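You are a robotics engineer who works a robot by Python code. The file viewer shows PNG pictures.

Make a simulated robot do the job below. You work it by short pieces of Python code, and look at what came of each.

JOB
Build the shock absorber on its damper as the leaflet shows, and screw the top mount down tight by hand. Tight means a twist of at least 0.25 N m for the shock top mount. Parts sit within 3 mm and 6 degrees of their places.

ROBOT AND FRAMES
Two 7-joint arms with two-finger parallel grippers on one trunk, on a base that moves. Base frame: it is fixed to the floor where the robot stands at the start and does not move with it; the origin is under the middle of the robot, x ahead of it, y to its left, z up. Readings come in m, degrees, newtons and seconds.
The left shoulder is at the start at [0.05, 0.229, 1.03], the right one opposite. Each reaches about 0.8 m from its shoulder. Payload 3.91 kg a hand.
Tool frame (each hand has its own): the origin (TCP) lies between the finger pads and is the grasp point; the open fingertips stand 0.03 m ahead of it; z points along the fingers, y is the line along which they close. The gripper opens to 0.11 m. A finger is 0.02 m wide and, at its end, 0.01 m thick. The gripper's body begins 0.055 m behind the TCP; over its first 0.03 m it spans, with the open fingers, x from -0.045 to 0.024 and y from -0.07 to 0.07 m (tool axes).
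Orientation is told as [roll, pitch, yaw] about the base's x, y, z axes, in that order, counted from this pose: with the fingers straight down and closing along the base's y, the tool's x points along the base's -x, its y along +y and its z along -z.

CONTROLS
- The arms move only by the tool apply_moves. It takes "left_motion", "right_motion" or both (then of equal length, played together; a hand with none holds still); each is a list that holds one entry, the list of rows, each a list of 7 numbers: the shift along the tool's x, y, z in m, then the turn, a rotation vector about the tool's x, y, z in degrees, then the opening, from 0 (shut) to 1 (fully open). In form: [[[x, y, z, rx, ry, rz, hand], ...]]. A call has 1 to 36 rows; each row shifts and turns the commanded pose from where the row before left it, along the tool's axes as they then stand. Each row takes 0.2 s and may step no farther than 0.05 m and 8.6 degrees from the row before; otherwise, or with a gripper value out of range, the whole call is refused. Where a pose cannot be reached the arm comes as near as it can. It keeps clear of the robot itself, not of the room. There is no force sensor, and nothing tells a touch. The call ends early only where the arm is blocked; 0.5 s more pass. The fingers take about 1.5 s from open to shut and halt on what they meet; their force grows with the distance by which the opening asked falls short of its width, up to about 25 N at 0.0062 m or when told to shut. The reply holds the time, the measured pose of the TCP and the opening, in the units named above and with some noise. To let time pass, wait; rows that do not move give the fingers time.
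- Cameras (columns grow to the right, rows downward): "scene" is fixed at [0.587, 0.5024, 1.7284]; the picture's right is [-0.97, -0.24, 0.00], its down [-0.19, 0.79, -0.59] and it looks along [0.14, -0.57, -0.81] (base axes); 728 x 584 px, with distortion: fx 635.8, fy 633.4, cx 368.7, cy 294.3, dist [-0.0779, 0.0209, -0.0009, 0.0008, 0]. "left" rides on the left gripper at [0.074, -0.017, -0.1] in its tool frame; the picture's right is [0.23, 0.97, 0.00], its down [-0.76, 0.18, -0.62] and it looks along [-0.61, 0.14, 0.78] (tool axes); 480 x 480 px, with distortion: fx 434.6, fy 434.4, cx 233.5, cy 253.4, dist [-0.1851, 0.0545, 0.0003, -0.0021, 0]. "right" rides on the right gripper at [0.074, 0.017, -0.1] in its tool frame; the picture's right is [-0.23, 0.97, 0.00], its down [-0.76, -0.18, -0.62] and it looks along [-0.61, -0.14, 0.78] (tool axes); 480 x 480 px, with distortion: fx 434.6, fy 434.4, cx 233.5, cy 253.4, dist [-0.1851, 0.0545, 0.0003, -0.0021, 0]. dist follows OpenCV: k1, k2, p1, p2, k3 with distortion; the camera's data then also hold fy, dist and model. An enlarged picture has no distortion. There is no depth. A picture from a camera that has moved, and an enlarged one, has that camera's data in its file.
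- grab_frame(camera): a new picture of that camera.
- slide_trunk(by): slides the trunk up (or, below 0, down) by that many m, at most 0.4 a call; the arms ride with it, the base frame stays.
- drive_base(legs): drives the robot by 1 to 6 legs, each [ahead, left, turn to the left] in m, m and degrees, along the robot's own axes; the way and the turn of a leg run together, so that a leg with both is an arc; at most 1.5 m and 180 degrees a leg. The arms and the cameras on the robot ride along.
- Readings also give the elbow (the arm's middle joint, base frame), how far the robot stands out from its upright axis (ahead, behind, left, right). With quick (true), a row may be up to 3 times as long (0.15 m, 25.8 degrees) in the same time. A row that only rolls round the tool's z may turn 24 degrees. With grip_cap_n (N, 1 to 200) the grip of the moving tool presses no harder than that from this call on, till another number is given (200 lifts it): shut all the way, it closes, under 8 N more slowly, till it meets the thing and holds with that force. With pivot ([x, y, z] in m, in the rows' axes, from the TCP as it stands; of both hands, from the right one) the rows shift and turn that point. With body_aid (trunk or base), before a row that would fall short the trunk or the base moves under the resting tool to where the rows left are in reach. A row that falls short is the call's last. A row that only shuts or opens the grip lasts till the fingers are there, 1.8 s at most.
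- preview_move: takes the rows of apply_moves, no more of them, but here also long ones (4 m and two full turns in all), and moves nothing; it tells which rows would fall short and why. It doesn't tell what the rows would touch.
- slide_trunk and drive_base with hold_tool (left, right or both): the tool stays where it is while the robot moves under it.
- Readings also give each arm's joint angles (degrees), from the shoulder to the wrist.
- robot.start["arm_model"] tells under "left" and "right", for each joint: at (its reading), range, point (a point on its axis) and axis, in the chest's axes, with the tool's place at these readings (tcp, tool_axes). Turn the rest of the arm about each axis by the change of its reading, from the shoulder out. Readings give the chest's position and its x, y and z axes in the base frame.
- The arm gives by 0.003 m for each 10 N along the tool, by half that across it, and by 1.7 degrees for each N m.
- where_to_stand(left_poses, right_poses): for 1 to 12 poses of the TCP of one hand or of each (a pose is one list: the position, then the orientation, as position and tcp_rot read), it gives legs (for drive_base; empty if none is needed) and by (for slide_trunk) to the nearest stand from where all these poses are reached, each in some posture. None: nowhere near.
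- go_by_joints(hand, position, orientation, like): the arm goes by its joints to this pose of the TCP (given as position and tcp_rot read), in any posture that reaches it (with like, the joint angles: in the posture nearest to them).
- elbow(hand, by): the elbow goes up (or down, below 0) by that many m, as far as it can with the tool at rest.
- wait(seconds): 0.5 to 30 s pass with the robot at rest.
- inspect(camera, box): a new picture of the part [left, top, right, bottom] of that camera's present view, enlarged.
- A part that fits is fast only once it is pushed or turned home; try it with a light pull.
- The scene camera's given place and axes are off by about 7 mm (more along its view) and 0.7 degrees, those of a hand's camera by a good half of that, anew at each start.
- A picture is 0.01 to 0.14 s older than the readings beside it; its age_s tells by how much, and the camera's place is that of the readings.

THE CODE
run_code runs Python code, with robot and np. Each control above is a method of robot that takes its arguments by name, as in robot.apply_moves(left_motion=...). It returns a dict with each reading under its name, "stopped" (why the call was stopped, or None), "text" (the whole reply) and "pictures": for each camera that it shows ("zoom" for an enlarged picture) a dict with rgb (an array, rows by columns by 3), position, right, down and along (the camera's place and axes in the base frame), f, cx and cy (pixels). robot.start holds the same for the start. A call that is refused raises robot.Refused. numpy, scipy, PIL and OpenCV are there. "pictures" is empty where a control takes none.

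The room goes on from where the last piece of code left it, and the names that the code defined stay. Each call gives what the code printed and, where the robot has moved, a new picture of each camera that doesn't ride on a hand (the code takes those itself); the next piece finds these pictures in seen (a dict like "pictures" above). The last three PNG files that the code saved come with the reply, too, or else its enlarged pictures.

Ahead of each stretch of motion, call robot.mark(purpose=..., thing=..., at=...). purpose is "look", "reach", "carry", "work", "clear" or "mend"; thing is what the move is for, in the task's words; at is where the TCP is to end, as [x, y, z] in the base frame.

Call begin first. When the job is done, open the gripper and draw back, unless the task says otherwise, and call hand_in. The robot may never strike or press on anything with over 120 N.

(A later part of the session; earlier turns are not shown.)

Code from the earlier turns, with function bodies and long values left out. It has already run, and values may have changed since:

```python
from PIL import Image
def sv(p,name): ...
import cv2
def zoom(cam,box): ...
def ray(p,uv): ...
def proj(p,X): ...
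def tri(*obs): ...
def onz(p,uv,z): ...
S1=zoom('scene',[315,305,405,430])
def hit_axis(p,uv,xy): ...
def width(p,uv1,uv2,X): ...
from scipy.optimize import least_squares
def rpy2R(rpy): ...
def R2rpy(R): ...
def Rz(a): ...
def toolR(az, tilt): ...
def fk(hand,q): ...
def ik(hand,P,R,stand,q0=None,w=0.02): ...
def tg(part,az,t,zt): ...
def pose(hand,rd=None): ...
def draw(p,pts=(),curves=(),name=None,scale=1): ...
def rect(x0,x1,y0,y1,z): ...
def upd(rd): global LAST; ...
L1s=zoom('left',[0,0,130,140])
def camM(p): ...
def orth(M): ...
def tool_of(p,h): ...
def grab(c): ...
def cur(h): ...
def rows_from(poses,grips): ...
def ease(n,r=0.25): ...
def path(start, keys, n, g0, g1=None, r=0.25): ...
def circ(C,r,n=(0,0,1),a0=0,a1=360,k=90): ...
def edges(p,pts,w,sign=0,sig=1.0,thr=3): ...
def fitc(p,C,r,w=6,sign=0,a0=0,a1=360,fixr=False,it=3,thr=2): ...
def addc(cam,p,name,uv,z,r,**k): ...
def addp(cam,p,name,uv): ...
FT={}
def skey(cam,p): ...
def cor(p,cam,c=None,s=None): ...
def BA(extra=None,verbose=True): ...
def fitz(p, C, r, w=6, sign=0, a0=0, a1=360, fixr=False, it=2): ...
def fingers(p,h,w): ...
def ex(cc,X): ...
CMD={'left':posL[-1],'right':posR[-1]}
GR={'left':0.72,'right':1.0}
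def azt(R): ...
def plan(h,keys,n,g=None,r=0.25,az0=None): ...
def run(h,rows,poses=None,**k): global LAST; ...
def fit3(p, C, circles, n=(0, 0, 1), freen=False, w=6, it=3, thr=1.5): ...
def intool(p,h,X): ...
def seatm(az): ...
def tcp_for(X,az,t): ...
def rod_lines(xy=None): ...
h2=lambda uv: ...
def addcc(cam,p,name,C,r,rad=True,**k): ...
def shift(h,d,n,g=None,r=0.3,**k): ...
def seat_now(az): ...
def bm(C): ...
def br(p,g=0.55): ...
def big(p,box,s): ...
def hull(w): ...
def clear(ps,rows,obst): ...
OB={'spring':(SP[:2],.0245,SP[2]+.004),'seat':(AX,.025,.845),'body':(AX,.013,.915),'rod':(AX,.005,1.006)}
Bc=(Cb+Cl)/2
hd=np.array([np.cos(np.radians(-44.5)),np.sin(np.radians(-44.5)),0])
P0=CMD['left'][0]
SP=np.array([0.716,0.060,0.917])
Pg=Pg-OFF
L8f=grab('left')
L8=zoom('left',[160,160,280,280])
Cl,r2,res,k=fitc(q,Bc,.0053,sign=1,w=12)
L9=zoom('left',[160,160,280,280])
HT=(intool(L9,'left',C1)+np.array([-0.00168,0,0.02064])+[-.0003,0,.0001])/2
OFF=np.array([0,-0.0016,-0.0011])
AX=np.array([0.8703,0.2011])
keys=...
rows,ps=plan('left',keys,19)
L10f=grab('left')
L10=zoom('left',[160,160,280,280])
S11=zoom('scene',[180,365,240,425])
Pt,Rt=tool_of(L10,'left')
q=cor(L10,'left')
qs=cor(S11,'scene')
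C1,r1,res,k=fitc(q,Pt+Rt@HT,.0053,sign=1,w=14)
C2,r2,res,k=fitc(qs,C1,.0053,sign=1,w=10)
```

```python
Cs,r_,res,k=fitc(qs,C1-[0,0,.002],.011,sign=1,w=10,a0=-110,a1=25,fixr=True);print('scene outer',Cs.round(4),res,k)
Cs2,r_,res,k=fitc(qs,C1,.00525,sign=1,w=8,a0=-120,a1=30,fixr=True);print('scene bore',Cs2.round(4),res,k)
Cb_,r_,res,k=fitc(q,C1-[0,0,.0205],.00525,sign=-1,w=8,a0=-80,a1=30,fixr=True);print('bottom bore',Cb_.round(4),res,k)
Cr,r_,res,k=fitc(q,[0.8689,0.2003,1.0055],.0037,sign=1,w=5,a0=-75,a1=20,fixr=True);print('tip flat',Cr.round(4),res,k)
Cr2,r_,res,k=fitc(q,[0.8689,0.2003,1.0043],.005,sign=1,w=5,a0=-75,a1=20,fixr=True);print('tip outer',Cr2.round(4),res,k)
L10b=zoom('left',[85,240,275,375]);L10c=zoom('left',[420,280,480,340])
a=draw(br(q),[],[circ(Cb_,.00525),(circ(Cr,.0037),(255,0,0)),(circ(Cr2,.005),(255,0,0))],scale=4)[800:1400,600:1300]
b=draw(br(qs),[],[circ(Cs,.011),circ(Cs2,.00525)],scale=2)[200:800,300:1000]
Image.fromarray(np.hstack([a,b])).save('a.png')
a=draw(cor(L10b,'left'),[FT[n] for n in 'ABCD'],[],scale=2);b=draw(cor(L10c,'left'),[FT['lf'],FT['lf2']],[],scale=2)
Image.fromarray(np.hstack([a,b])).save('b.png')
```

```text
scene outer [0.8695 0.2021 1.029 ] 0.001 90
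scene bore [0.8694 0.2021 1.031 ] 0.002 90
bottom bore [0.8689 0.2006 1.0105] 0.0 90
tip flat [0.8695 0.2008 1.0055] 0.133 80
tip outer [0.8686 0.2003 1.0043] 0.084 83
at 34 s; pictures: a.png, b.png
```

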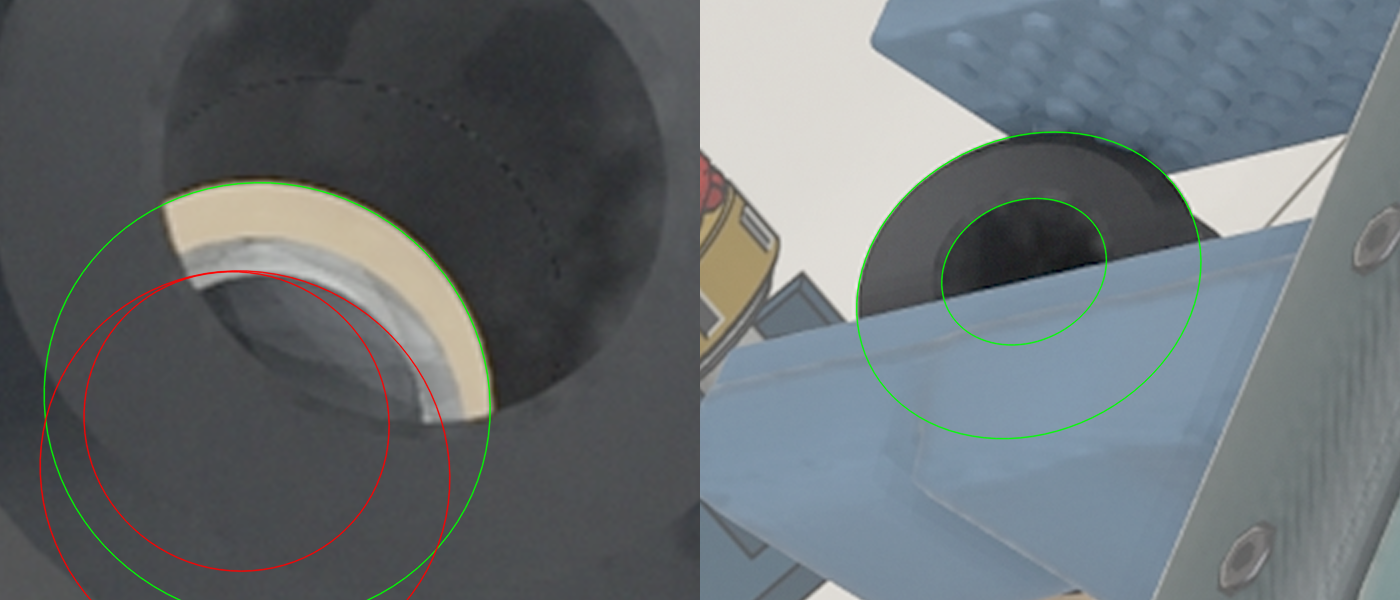

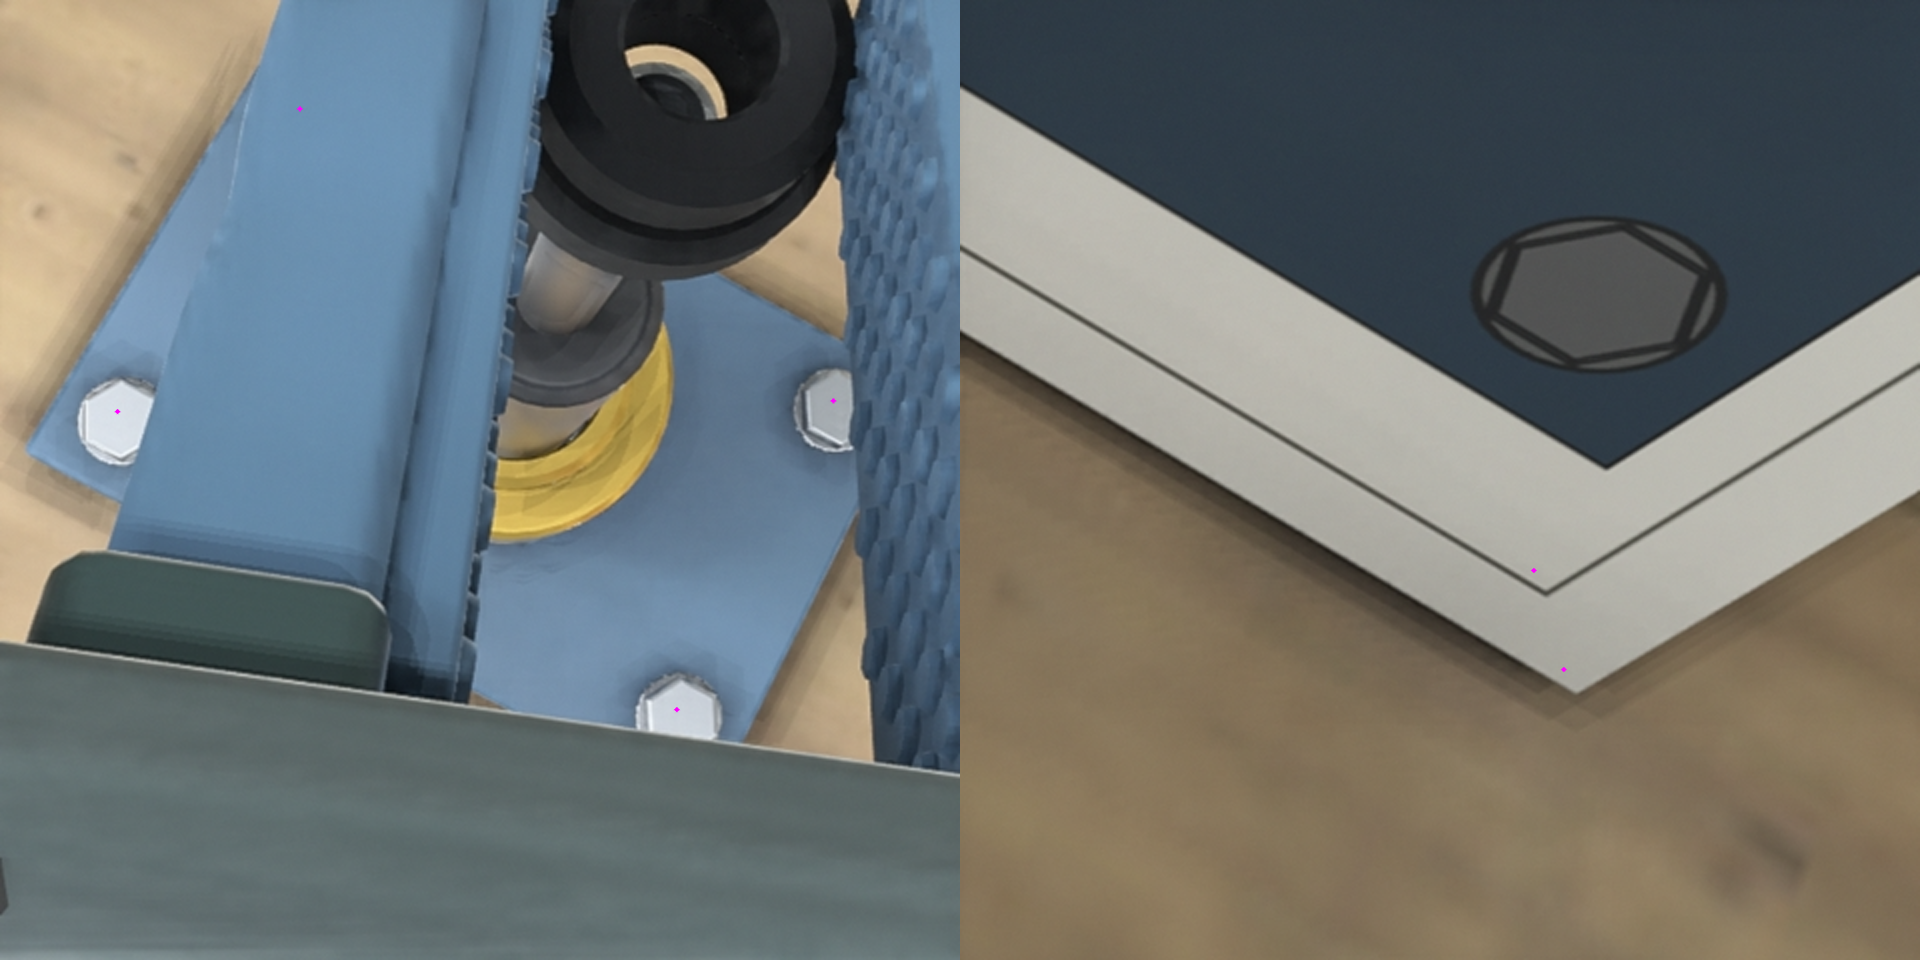

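```python
def through(h,ds,g=None,**k):
    P,R=CMD[h];g=GR[h] if g is None else g
    return run(h,rows_from([(P,R)]+[(P+np.array(d),R) for d in ds],[g]*len(ds)),**k)
def bump_now():
    p=zoom('left',[160,160,280,280]);Pt,Rt=tool_of(p,'left');q=cor(p,'left')
    C,r,res,k=fitc(q,Pt+Rt@HT-[0,0,.002],.011,sign=1,w=12,a0=-60,a1=50,fixr=True);print('bump',C.round(4),res,k,intool(p,'left',C+[0,0,.002]).round(4));return p,C+[0,0,.002]
tot=1.0313-0.021-0.9148
robot.mark(purpose='carry',thing='bump stop',at=(CMD['left'][0]-[0,0,tot]).round(4).tolist())
c=[.0006,-.0008]
rd=through('left',[[*c,-.001],[*c,-.003],[*c,-.006],[*c,-.009],[*c,-.013],[*c,-.018],[*c,-.022]])
p,C=bump_now();sv(br(p),'a.png')
ok=np.linalg.norm(intool(p,'left',C)-HT)<0.001 and abs(C[2]-(1.0313-.022))<0.0025;print(ok)
if ok:
    rd=shift('left',[0,0,-(tot-0.022)-0.001],8);p,C=bump_now();sv(br(p),'a.png')
sv(grab('left'),'b.png');S12=zoom('scene',[190,390,260,460]);sv(br(S12),'c.png')
```

```text
t 35.8 stopped None | pos [0.8549 0.2007 1.024 ] w 0.021 | meas-cmd mm [-1.2 -1.2 -2.1] deg [-0.  -0.3 -0.2] 
  q [124.3, 30.8, -124.0, 80.0, -99.2, 46.7, 57.1] elb [0.4654, 0.3744, 1.1716] chest [0.1803, -0.0003, 1.0295]
bump [0.8697 0.2001 1.0051] 0.022 90 [-0.0024 -0.0002  0.0213]
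True
t 37.7 stopped None | pos [0.8555 0.2004 0.9538] w 0.021 | meas-cmd mm [-0.6 -1.5  2.2] deg [-0.13 -0.7  -0.15] 
  q [116.8, 32.4, -124.1, 83.8, -112.5, 43.5, 67.7] elb [0.478, 0.3812, 1.143] chest [0.1798, 0.0007, 1.0314]
bump [0.8695 0.2005 0.9376] 0.022 42 [-0.0024 -0.0001  0.0213]
at 38 s; pictures: scene, a.png, b.png, c.png
```

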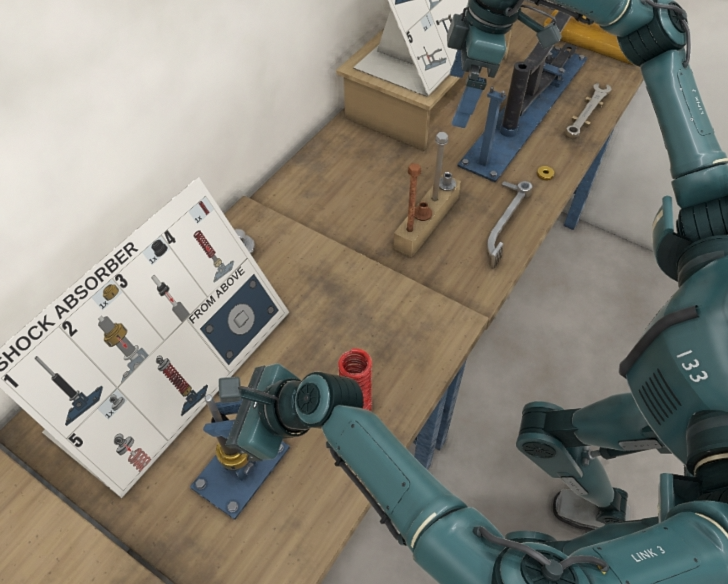

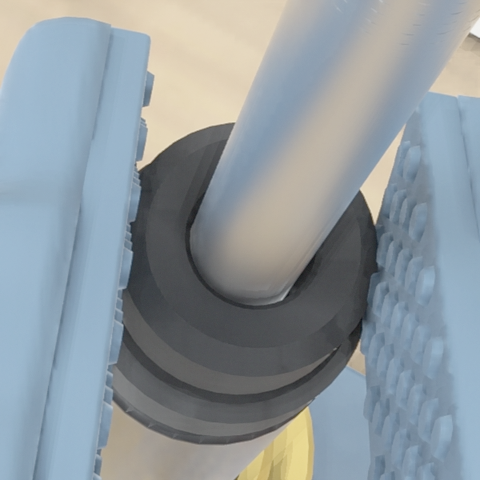

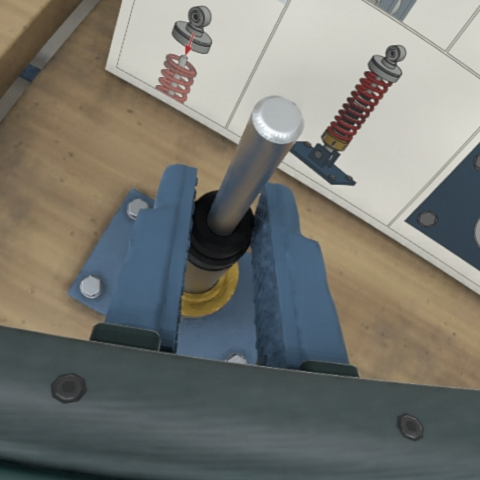

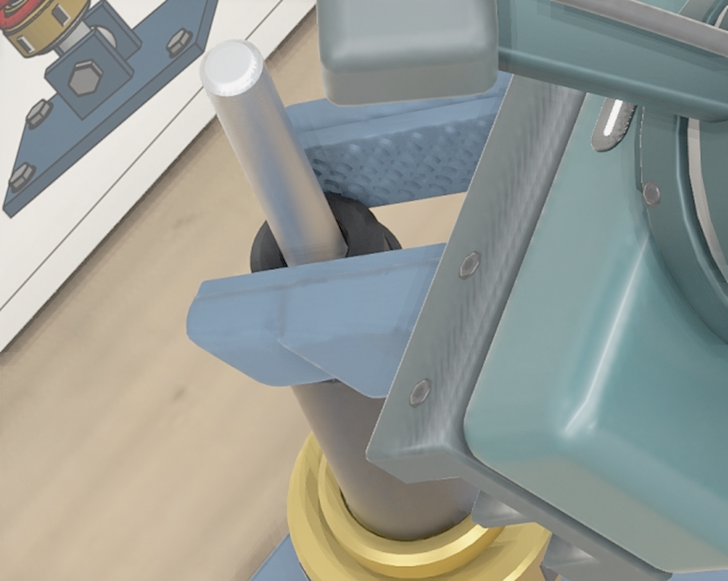

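```python
qs=cor(S1,'scene');ql=cor(L1s,'left')
def linedist(p,uv,xy):
    o,d=ray(p,uv);dh=d[:2]/np.linalg.norm(d[:2]);v=np.array(xy)-o[:2];return abs(dh[0]*v[1]-dh[1]*v[0])
obs=[(qs,(264.5,270)),(qs,(418,268)),(qs,(279,480)),(qs,(417.5,480)),(ql,(185,191)),(ql,(305,120))]
o=least_squares(lambda v:[1000*(linedist(p,uv,v[:2])-v[2]) for p,uv in obs],[.716,.06,.024],x_scale=.001);print(o.x,o.fun.round(2))
xy=o.x[:2];print(hit_axis(qs,(341,268),xy),hit_axis(ql,(96,110),xy))
zt=hit_axis(qs,(341,268),xy)[2]
cs=[circ([*xy,zt],.0182),circ([*xy,zt],.0242),(circ([*xy,0.7645],.0242),(0,128,255))]
a=draw(qs,[],cs)[100:580,120:600];b=draw(ql,[],cs);Image.fromarray(np.hstack([a,b])).resize((1440,720)).save('a.png')
```

```text
[0.71594429 0.06073971 0.02453423] [-0.42 -0.11  0.43  0.11 -0.6   0.59]
[0.7159 0.0607 0.9182] [0.7159 0.0607 0.9115]
at 38 s; pictures: a.png
```

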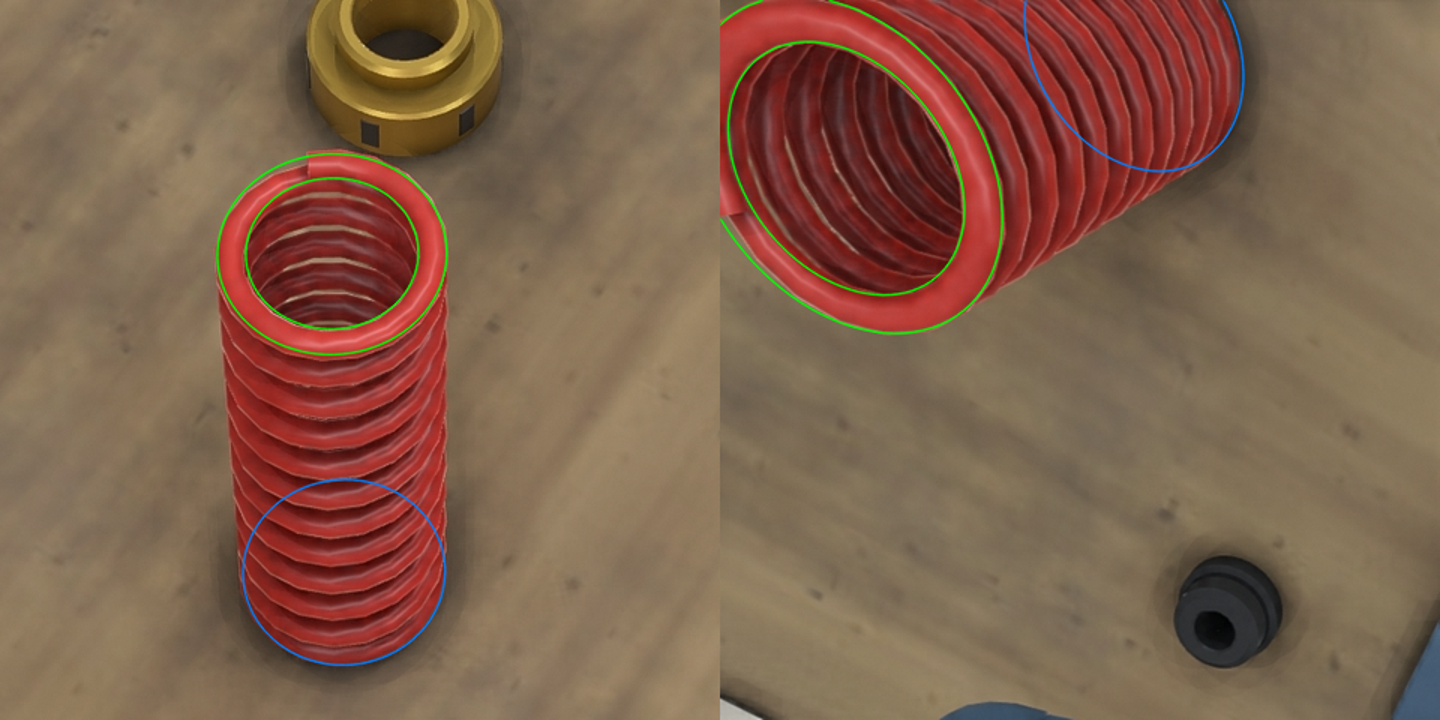

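```python
SP=np.array([0.7158,0.0607,0.921]);OB['spring']=(SP[:2],.0245,.921);OB['bump']=(AX,.013,.937)
Rg=toolR(-35,50);hd=np.array([np.cos(np.radians(-35)),np.sin(np.radians(-35)),0])
Pg=np.array([*SP[:2],0.893])-Rg[:,2]*0.012-OFF;P0=CMD['left'][0].copy();print(Pg)
GR['left']=0.38
keys=[(0.25,P0+[-0.055,-0.003,0.004],-3,50),(0.55,np.array([0.715,0.15,0.955]),-24,50),(0.8,Pg-hd*0.028+[0,0,0.028],-35,50),(1,Pg,-35,50)]
rows,ps=plan('left',keys,17,0.68);GR['left']=0
for i,w in enumerate(rows): w[6]=float(np.interp(i,[0,2,8],[.38,.38,.68]))
clear(ps,rows,{k:OB[k] for k in ('spring','bump','rod')});print(robot.preview_move(left_motion=[rows])['text'])
```

```text
[0.70826992 0.06757262 0.90181345]
rows 17 max step 0.0266 6.23
spring [101, 98, 94, 87, 82, 78, 60, 40, 19, 8, 3, 6, 13, 9, 9, 12, 12]
bump [7, 7, 10, 19, 32, 48, 65, 81, 95, 110, 128, 145, 153, 154, 150, 146, 142]
rod [15, 15, 17, 26, 39, 55, 72, 88, 103, 118, 136, 153, 160, 161, 158, 153, 150]
lowest [925, 925, 927, 928, 928, 928, 928, 928, 928, 925, 918, 909, 900, 890, 883, 877, 874]
every row is in reach
at 38 s; pictures: scene
```

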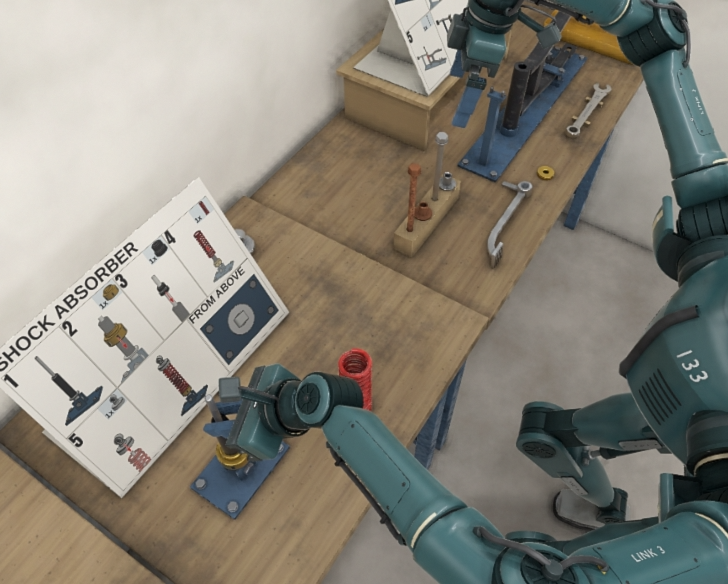

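```python
GR['left']=0.38
keys=[(0.22,P0+[-0.055,-0.003,0.008],-3,50),(0.5,np.array([0.72,0.14,0.975]),-24,50),(0.74,Pg-hd*0.026+[0,0,0.056],-35,50),(1,Pg,-35,50)]
rows,ps=plan('left',keys,18,0.68);GR['left']=0
for i,w in enumerate(rows): w[6]=float(np.interp(i,[0,2,8],[.38,.38,.68]))
clear(ps,rows,{k:OB[k] for k in ('spring','bump','rod')})
robot.mark(purpose='clear',thing='bump stop',at=P0.round(4).tolist())
rd=run('left',[[0,0,0,0,0,0,0.38]])
robot.mark(purpose='reach',thing='spring',at=Pg.round(4).tolist())
rd=run('left',rows)
L11f=grab('left');L11=zoom('left',[100,130,340,370]);q=cor(L11,'left')
sv(L11f,'a.png');draw(q,[],[circ([*SP[:2],.917],.0182),circ([*SP[:2],.917],.0242),(circ([*SP[:2],0.7645],.0182),(0,128,255))],'b.png',2);S13=zoom('scene',[185,385,285,485]);sv(br(S13,.75),'c.png')
```

```text
rows 18 max step 0.0276 6.26
spring [101, 98, 93, 87, 84, 81, 61, 38, 27, 25, 20, 19, 17, 10, 8, 10, 12, 12]
bump [7, 7, 11, 21, 35, 51, 67, 84, 99, 115, 133, 147, 152, 154, 153, 149, 145, 142]
rod [15, 15, 17, 27, 41, 56, 71, 88, 103, 120, 140, 155, 160, 162, 160, 157, 153, 150]
lowest [925, 926, 927, 930, 933, 937, 942, 946, 948, 946, 941, 934, 927, 915, 901, 889, 879, 874]
t 39.0 stopped None | pos [0.8561 0.2004 0.9507] w 0.042 | meas-cmd mm [-0.  -1.5 -0.9] deg [ 0.19 -0.1  -0.17] 
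  q [116.6, 32.0, -124.2, 83.6, -112.2, 43.8, 67.5] elb [0.482, 0.3784, 1.1442] chest [0.18, -0.0003, 1.0298]
t 43.1 stopped None | pos [0.7068 0.0669 0.9002] w 0.0741 | meas-cmd mm [-1.5 -0.7 -1.6] deg [-0.01 -0.12 -0.22] 
  q [114.4, 38.2, -120.4, 113.9, -125.9, 34.5, 65.6] elb [0.4694, 0.4085, 1.1239] chest [0.1819, 0.0011, 1.0283]
at 43 s; pictures: scene, a.png, b.png, c.png
```

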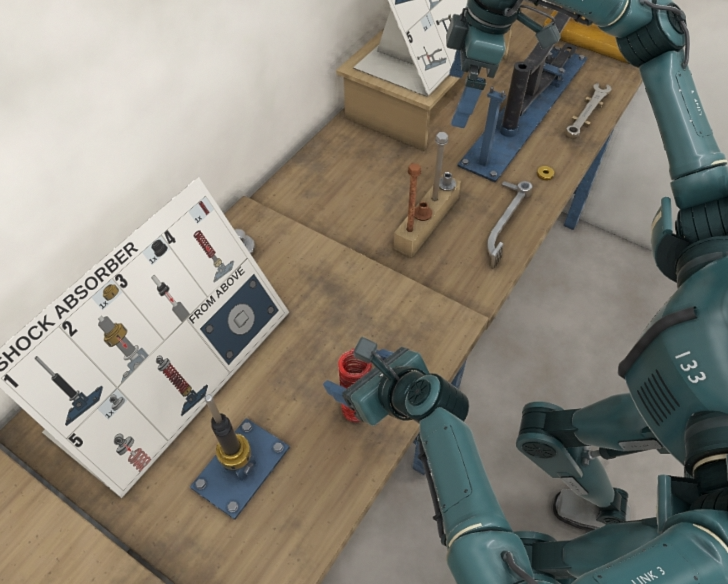

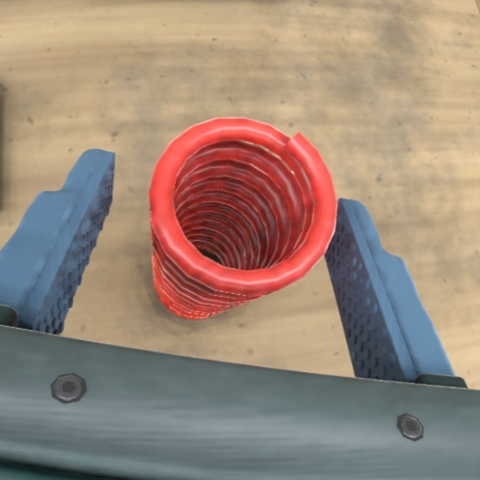

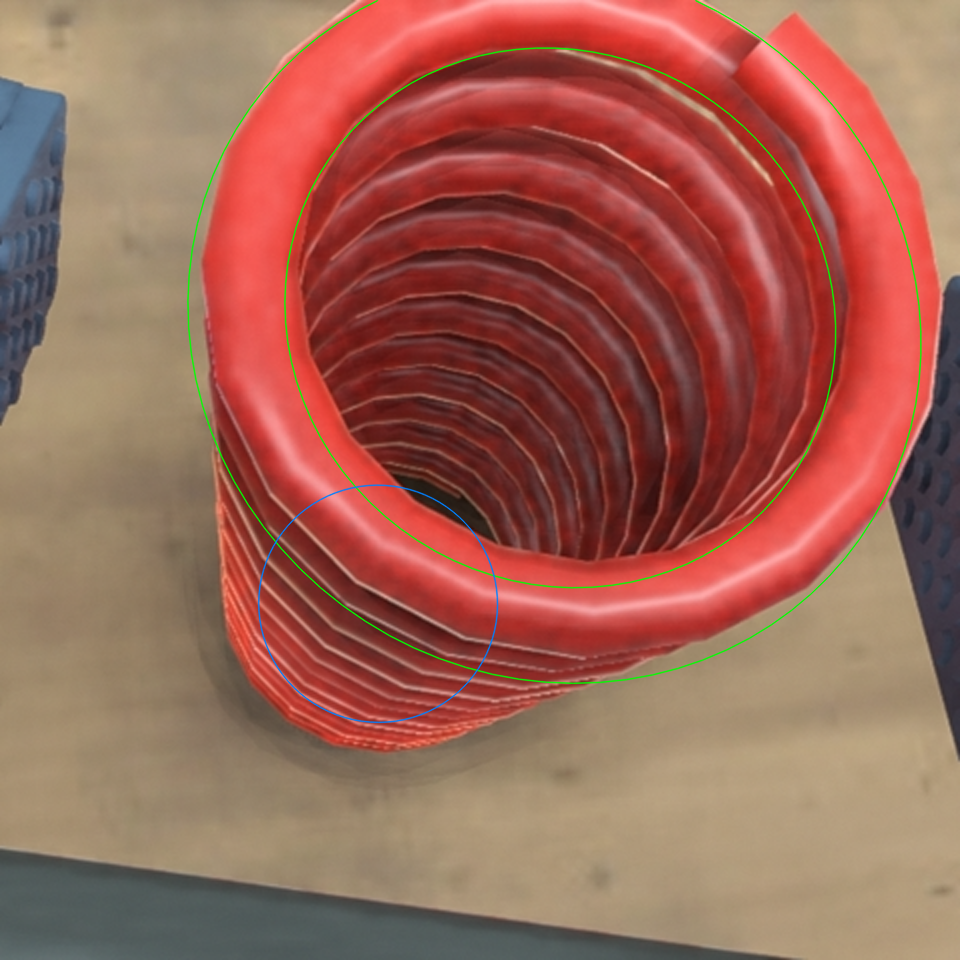

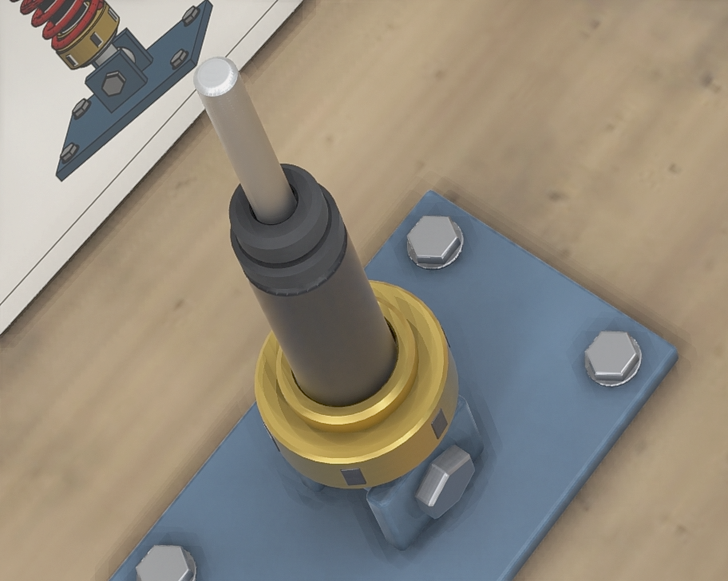

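```python
def redcont(p,roi=None):
    im=cv2.GaussianBlur(p['rgb'],(0,0),1).astype(int);m=((im[...,0]-im[...,1]>55)&(im[...,0]>1.55*im[...,1])).astype(np.uint8)
    m=cv2.morphologyEx(m,cv2.MORPH_CLOSE,np.ones((7,7),np.uint8))
    c=max(cv2.findContours(m,cv2.RETR_EXTERNAL,cv2.CHAIN_APPROX_NONE)[0],key=len)[::4,0,:].astype(float)
    H,W=m.shape;return c[(c.min(1)>2)&(c[:,0]<W-3)&(c[:,1]<H-3)]
def spring_pts(T,n,ph,Rc=.0211):
    n=n/np.linalg.norm(n);e1=np.array([1.,0,0])-n*n[0];e1/=np.linalg.norm(e1);e2=np.cross(n,e1)
    t=np.linspace(0,2*np.pi,120);out=[T-np.outer(.003+.006*t/6.283,n)+Rc*(np.outer(np.cos(ph-t),e1)+np.outer(np.sin(ph-t),e2))]
    for z in np.arange(.012,.1555,.0065): out.append(T-z*n+Rc*(np.outer(np.cos(t),e1)+np.outer(np.sin(t),e2)))
    return np.vstack(out)
def fit_spring(q,T,ph,n=(0,0,1),free=True):
    c=redcont(q);D=np.array([ray(q,u)[1] for u in c]);o_=q['position']
    def f(v):
        X=spring_pts(v[:3],np.array([v[3],v[4],1.]) if free else np.array(n,float),ph)-o_
        a=D@X.T;d=np.sqrt(np.maximum((X*X).sum(1)[None]-a*a,0)).min(1);return (d-.0029)*1000
    o=least_squares(f,np.r_[T,0,0],loss='cauchy',f_scale=.25,x_scale=[.001]*3+[.01]*2,diff_step=None)
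    nn=np.array([o.x[3],o.x[4],1.]) if free else np.array(n,float)
    return o.x[:3],nn/np.linalg.norm(nn),round(float(np.median(abs(o.fun))),3),len(c)
q=cor(L11f,'left');e=onz(q,(293,139),.918)[:2]-SP[:2];PH=np.arctan2(e[1],e[0]);print(np.degrees(PH))
for free in (False,True):
    T,n,res,k=fit_spring(q,SP,PH,free=free);print(T.round(4),n.round(4),res,k,intool(L11f,'left',T).round(4))
rd=run('left',[[0,0,0,0,0,0,0.0]])
L12f=grab('left');q=cor(L12f,'left')
T,n,res,k=fit_spring(q,T,PH);print(T.round(4),n.round(4),res,k,intool(L12f,'left',T).round(4))
draw(q,[],[spring_pts(T,n,PH)[:120],circ(T-n*.155,.024,n)],'a.png',2);0
```

```text
-62.67968097743881
[0.717  0.0596 0.9228] [0. 0. 1.] 0.145 145 [ 0.0242  0.0008 -0.005 ]
[0.717  0.0595 0.9228] [-0.    -0.001  1.   ] 0.149 145 [ 0.0242  0.0009 -0.0049]
t 44.8 stopped None | pos [0.7066 0.0666 0.9003] w 0.0499 | meas-cmd mm [-1.7 -1.  -1.5] deg [-0.  -0.  -0.2] 
  q [114.3, 38.2, -120.4, 113.9, -125.9, 34.4, 65.6] elb [0.4665, 0.4064, 1.1232] chest [0.1819, 0.001, 1.0283]
[0.717  0.0612 0.9211] [1.7e-03 9.0e-04 1.0e+00] 0.167 145 [ 0.0239 -0.0007 -0.0049]
at 45 s; pictures: scene, a.png
```

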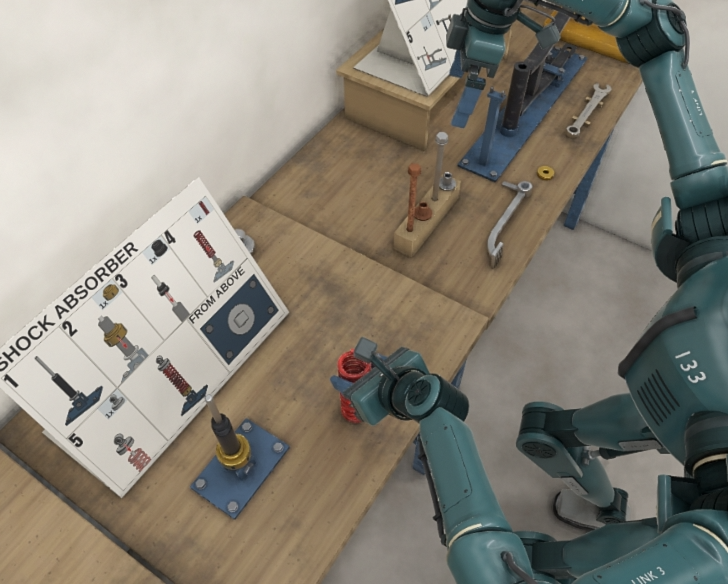

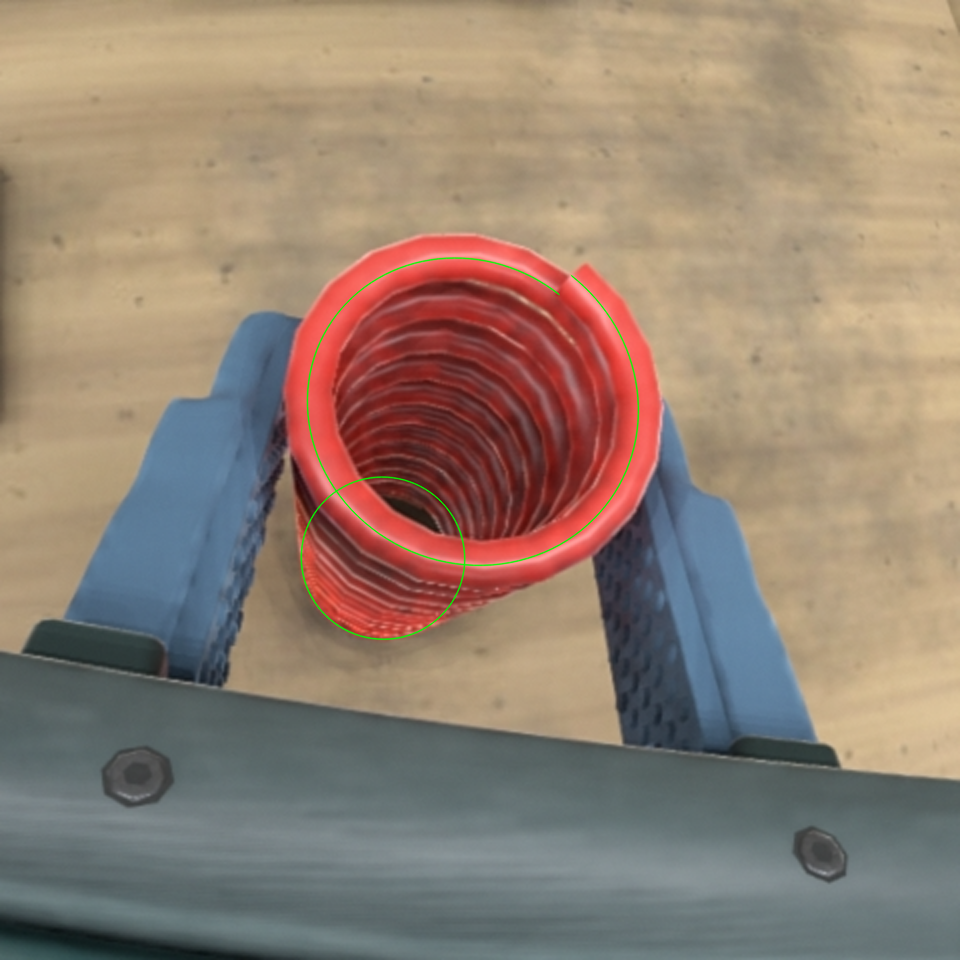

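```python
HT=intool(L12f,'left',T);Pt,Rt=tool_of(L12f,'left');HN=Rt.T@n
AZ=5
keys=[(0.26,tcp_for((0.735,0.075,1.05),-29,50),-29,50),(0.52,tcp_for((0.80,0.135,1.178),-11,50),-11,50),(0.73,tcp_for((0.866,0.198,1.19),4,50)-OFF,4,50),(0.82,tcp_for((*AX,1.175),AZ,50)-OFF,AZ,50),(1,tcp_for((*AX,1.125),AZ,50)-OFF,AZ,50)]
rows,ps=plan('left',keys,24)
for P,R in ps[8:]:
    Tt=P+R@HT+OFF;print((np.linalg.norm(Tt[:2]-AX)*1000).round(1),round(Tt[2]-.16,3),end=' | ')
print(robot.preview_move(left_motion=[rows])['text'])
```

```text
rows 24 max step 0.0355 4.46
179.4 0.909 | 165.1 0.939 | 146.8 0.97 | 126.3 0.996 | 105.5 1.014 | 83.9 1.02 | 56.6 1.025 | 29.6 1.028 | 10.1 1.03 | 3.1 1.028 | 0.2 1.018 | 0.0 1.007 | 0.0 0.996 | 0.0 0.985 | 0.0 0.976 | 0.0 0.969 | 0.0 0.965 | every row is in reach
at 45 s; pictures: scene
```

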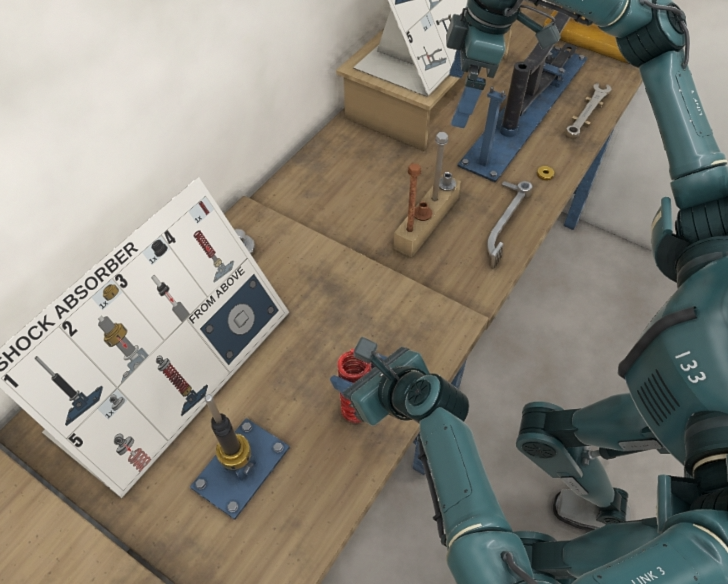

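```python
robot.mark(purpose='carry',thing='spring',at=keys[-1][1].round(4).tolist())
rd=run('left',rows)
L13f=grab('left');q=cor(L13f,'left');Pt,Rt=tool_of(L13f,'left');PH2=PH+np.radians(AZ+35)
T,n,res,k=fit_spring(q,Pt+Rt@HT,PH2);print(T.round(4),n.round(4),res,k,intool(L13f,'left',T).round(4),(Rt.T@n-HN).round(4),'bottom',(T-.16*n).round(4))
draw(q,[],[spring_pts(T,n,PH2)[:120],circ(T-n*.155,.024,n)],'a.png',2)
S14=zoom('scene',[160,335,280,475]);draw(cor(S14,'scene'),[],[spring_pts(T,n,PH2)[:120],circ(T-n*.155,.024,n)],'b.png',2);0
```

```text
t 50.2 stopped None | pos [0.8589 0.2004 1.1034] w 0.0499 | meas-cmd mm [ 0.1 -0.6 -1.2] deg [ 0.12  0.11 -0.25] 
  q [129.6, 25.6, -121.9, 70.2, -89.7, 55.6, 50.9] elb [0.4595, 0.3476, 1.2049] chest [0.1813, 0.0, 1.0304]
[0.8703 0.2005 1.1245] [4.e-03 1.e-04 1.e+00] 0.3 182 [ 0.0237 -0.0006 -0.0043] [-0.0003  0.     -0.0003] bottom [0.8697 0.2005 0.9645]
at 50 s; pictures: scene, a.png, b.png
```

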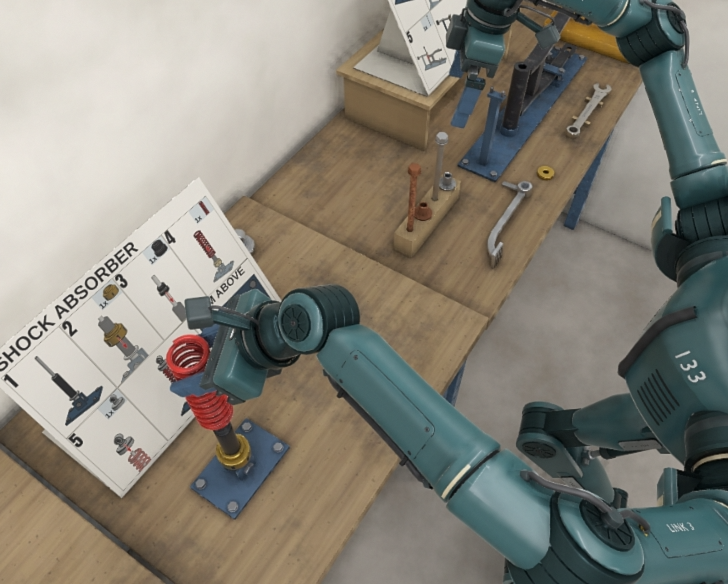

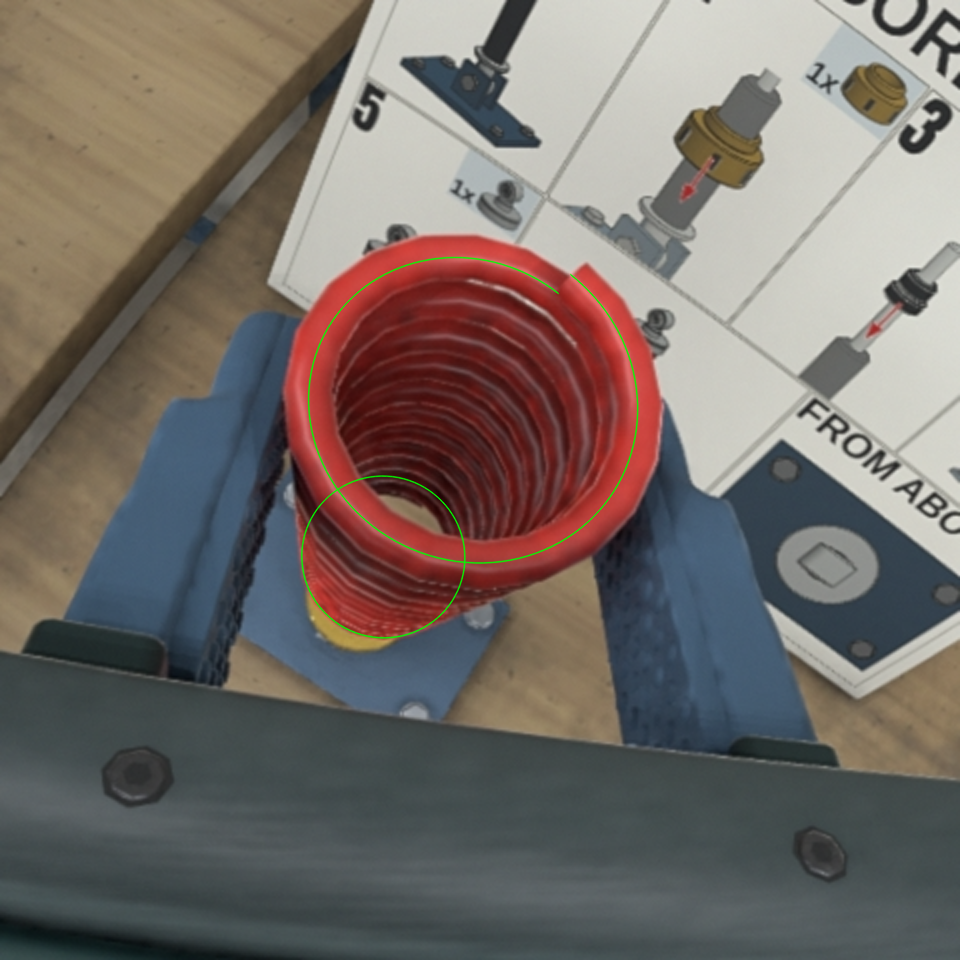

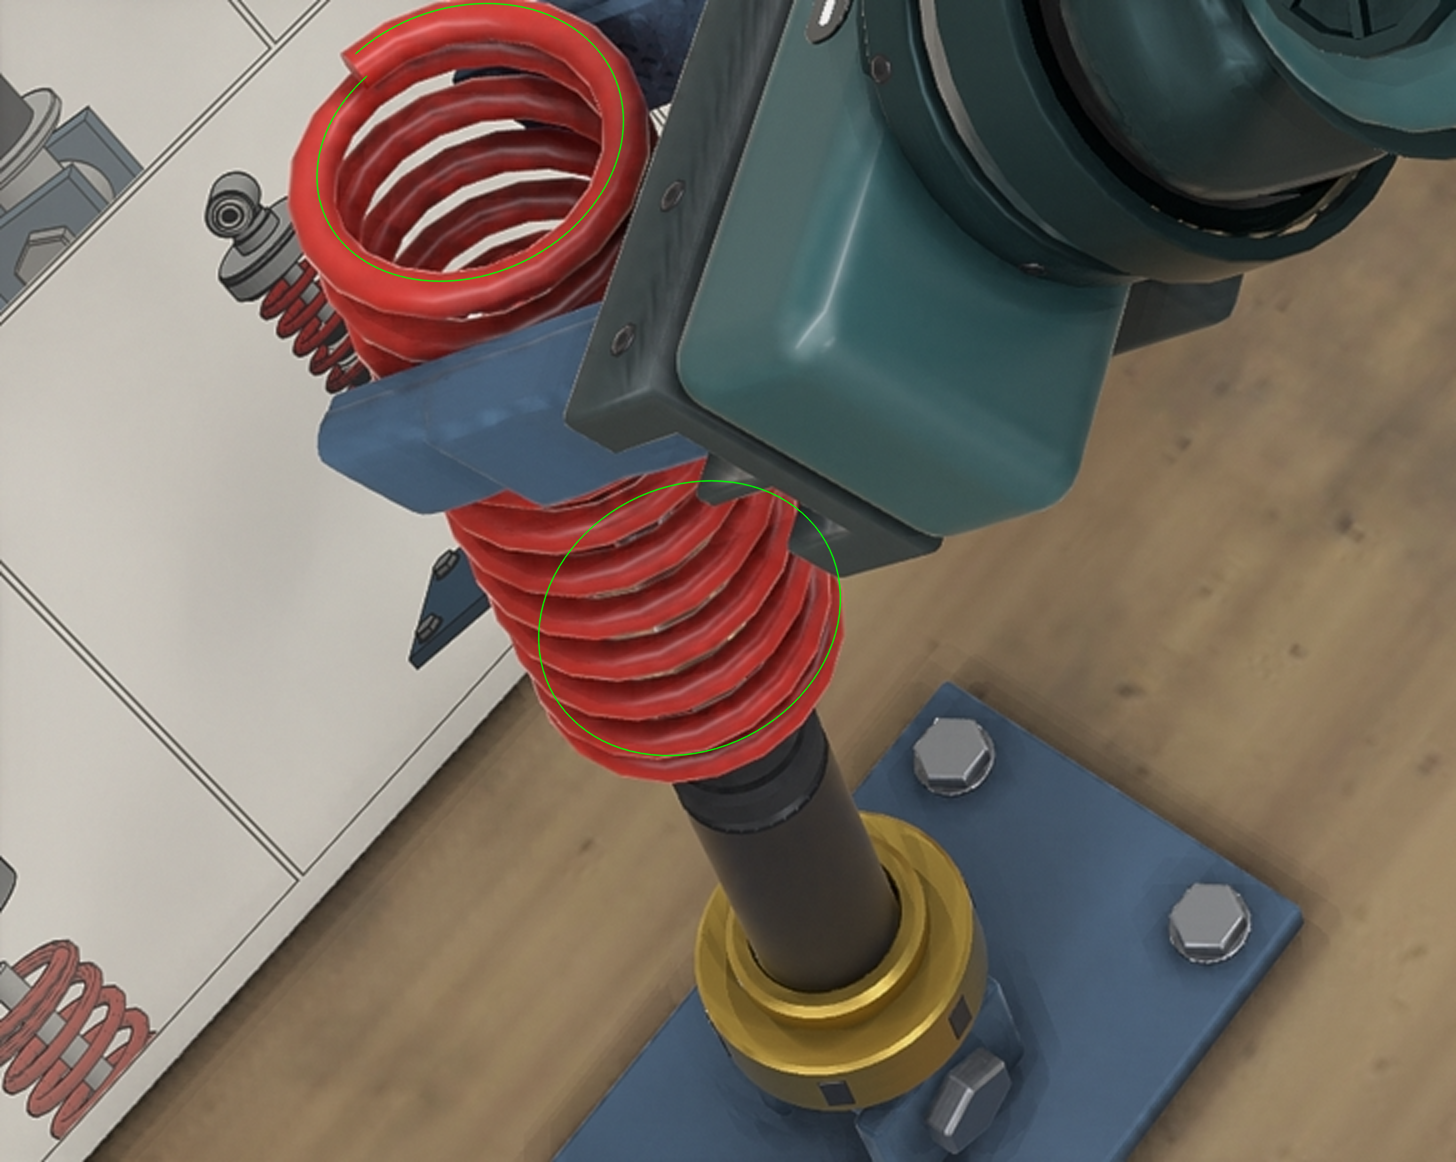

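```python
d=[0.0004,0,-0.112]
robot.mark(purpose='carry',thing='spring',at=(CMD['left'][0]+d).round(4).tolist())
rd=shift('left',d,9)
L14f=grab('left');q=cor(L14f,'left');Pt,Rt=tool_of(L14f,'left')
T=Pt+Rt@HT;n=Rt@HN;print(T.round(4),n.round(4),'bottom',(T-.16*n).round(4))
L14=zoom('left',[130,150,320,340]);q=cor(L14,'left')
seatc=[(circ([*AX,.8360],.025),(0,128,255)),(circ([*AX,1.0055],.0037),(0,128,255))]
draw(q,[],[spring_pts(T,n,PH2)[:120],circ(T-n*.155,.024,n)]+seatc,'a.png',2)
S15=zoom('scene',[180,375,270,480]);draw(cor(S15,'scene'),[],[spring_pts(T,n,PH2)[:120],circ(T-n*.158,.024,n)]+seatc,'b.png',2);0
```

```text
t 52.4 stopped None | pos [0.8584 0.1993 0.9901] w 0.0499 | meas-cmd mm [-0.8 -1.7 -2.5] deg [ 0.06  0.01 -0.42] 
  q [121.3, 29.0, -124.9, 80.5, -105.7, 48.5, 66.9] elb [0.4756, 0.3657, 1.1639] chest [0.1813, 0.0001, 1.0304]
[0.87   0.2002 1.0117] [ 4.2e-03 -8.0e-04  1.0e+00] bottom [0.8693 0.2003 0.8517]
at 52 s; pictures: scene, a.png, b.png
```

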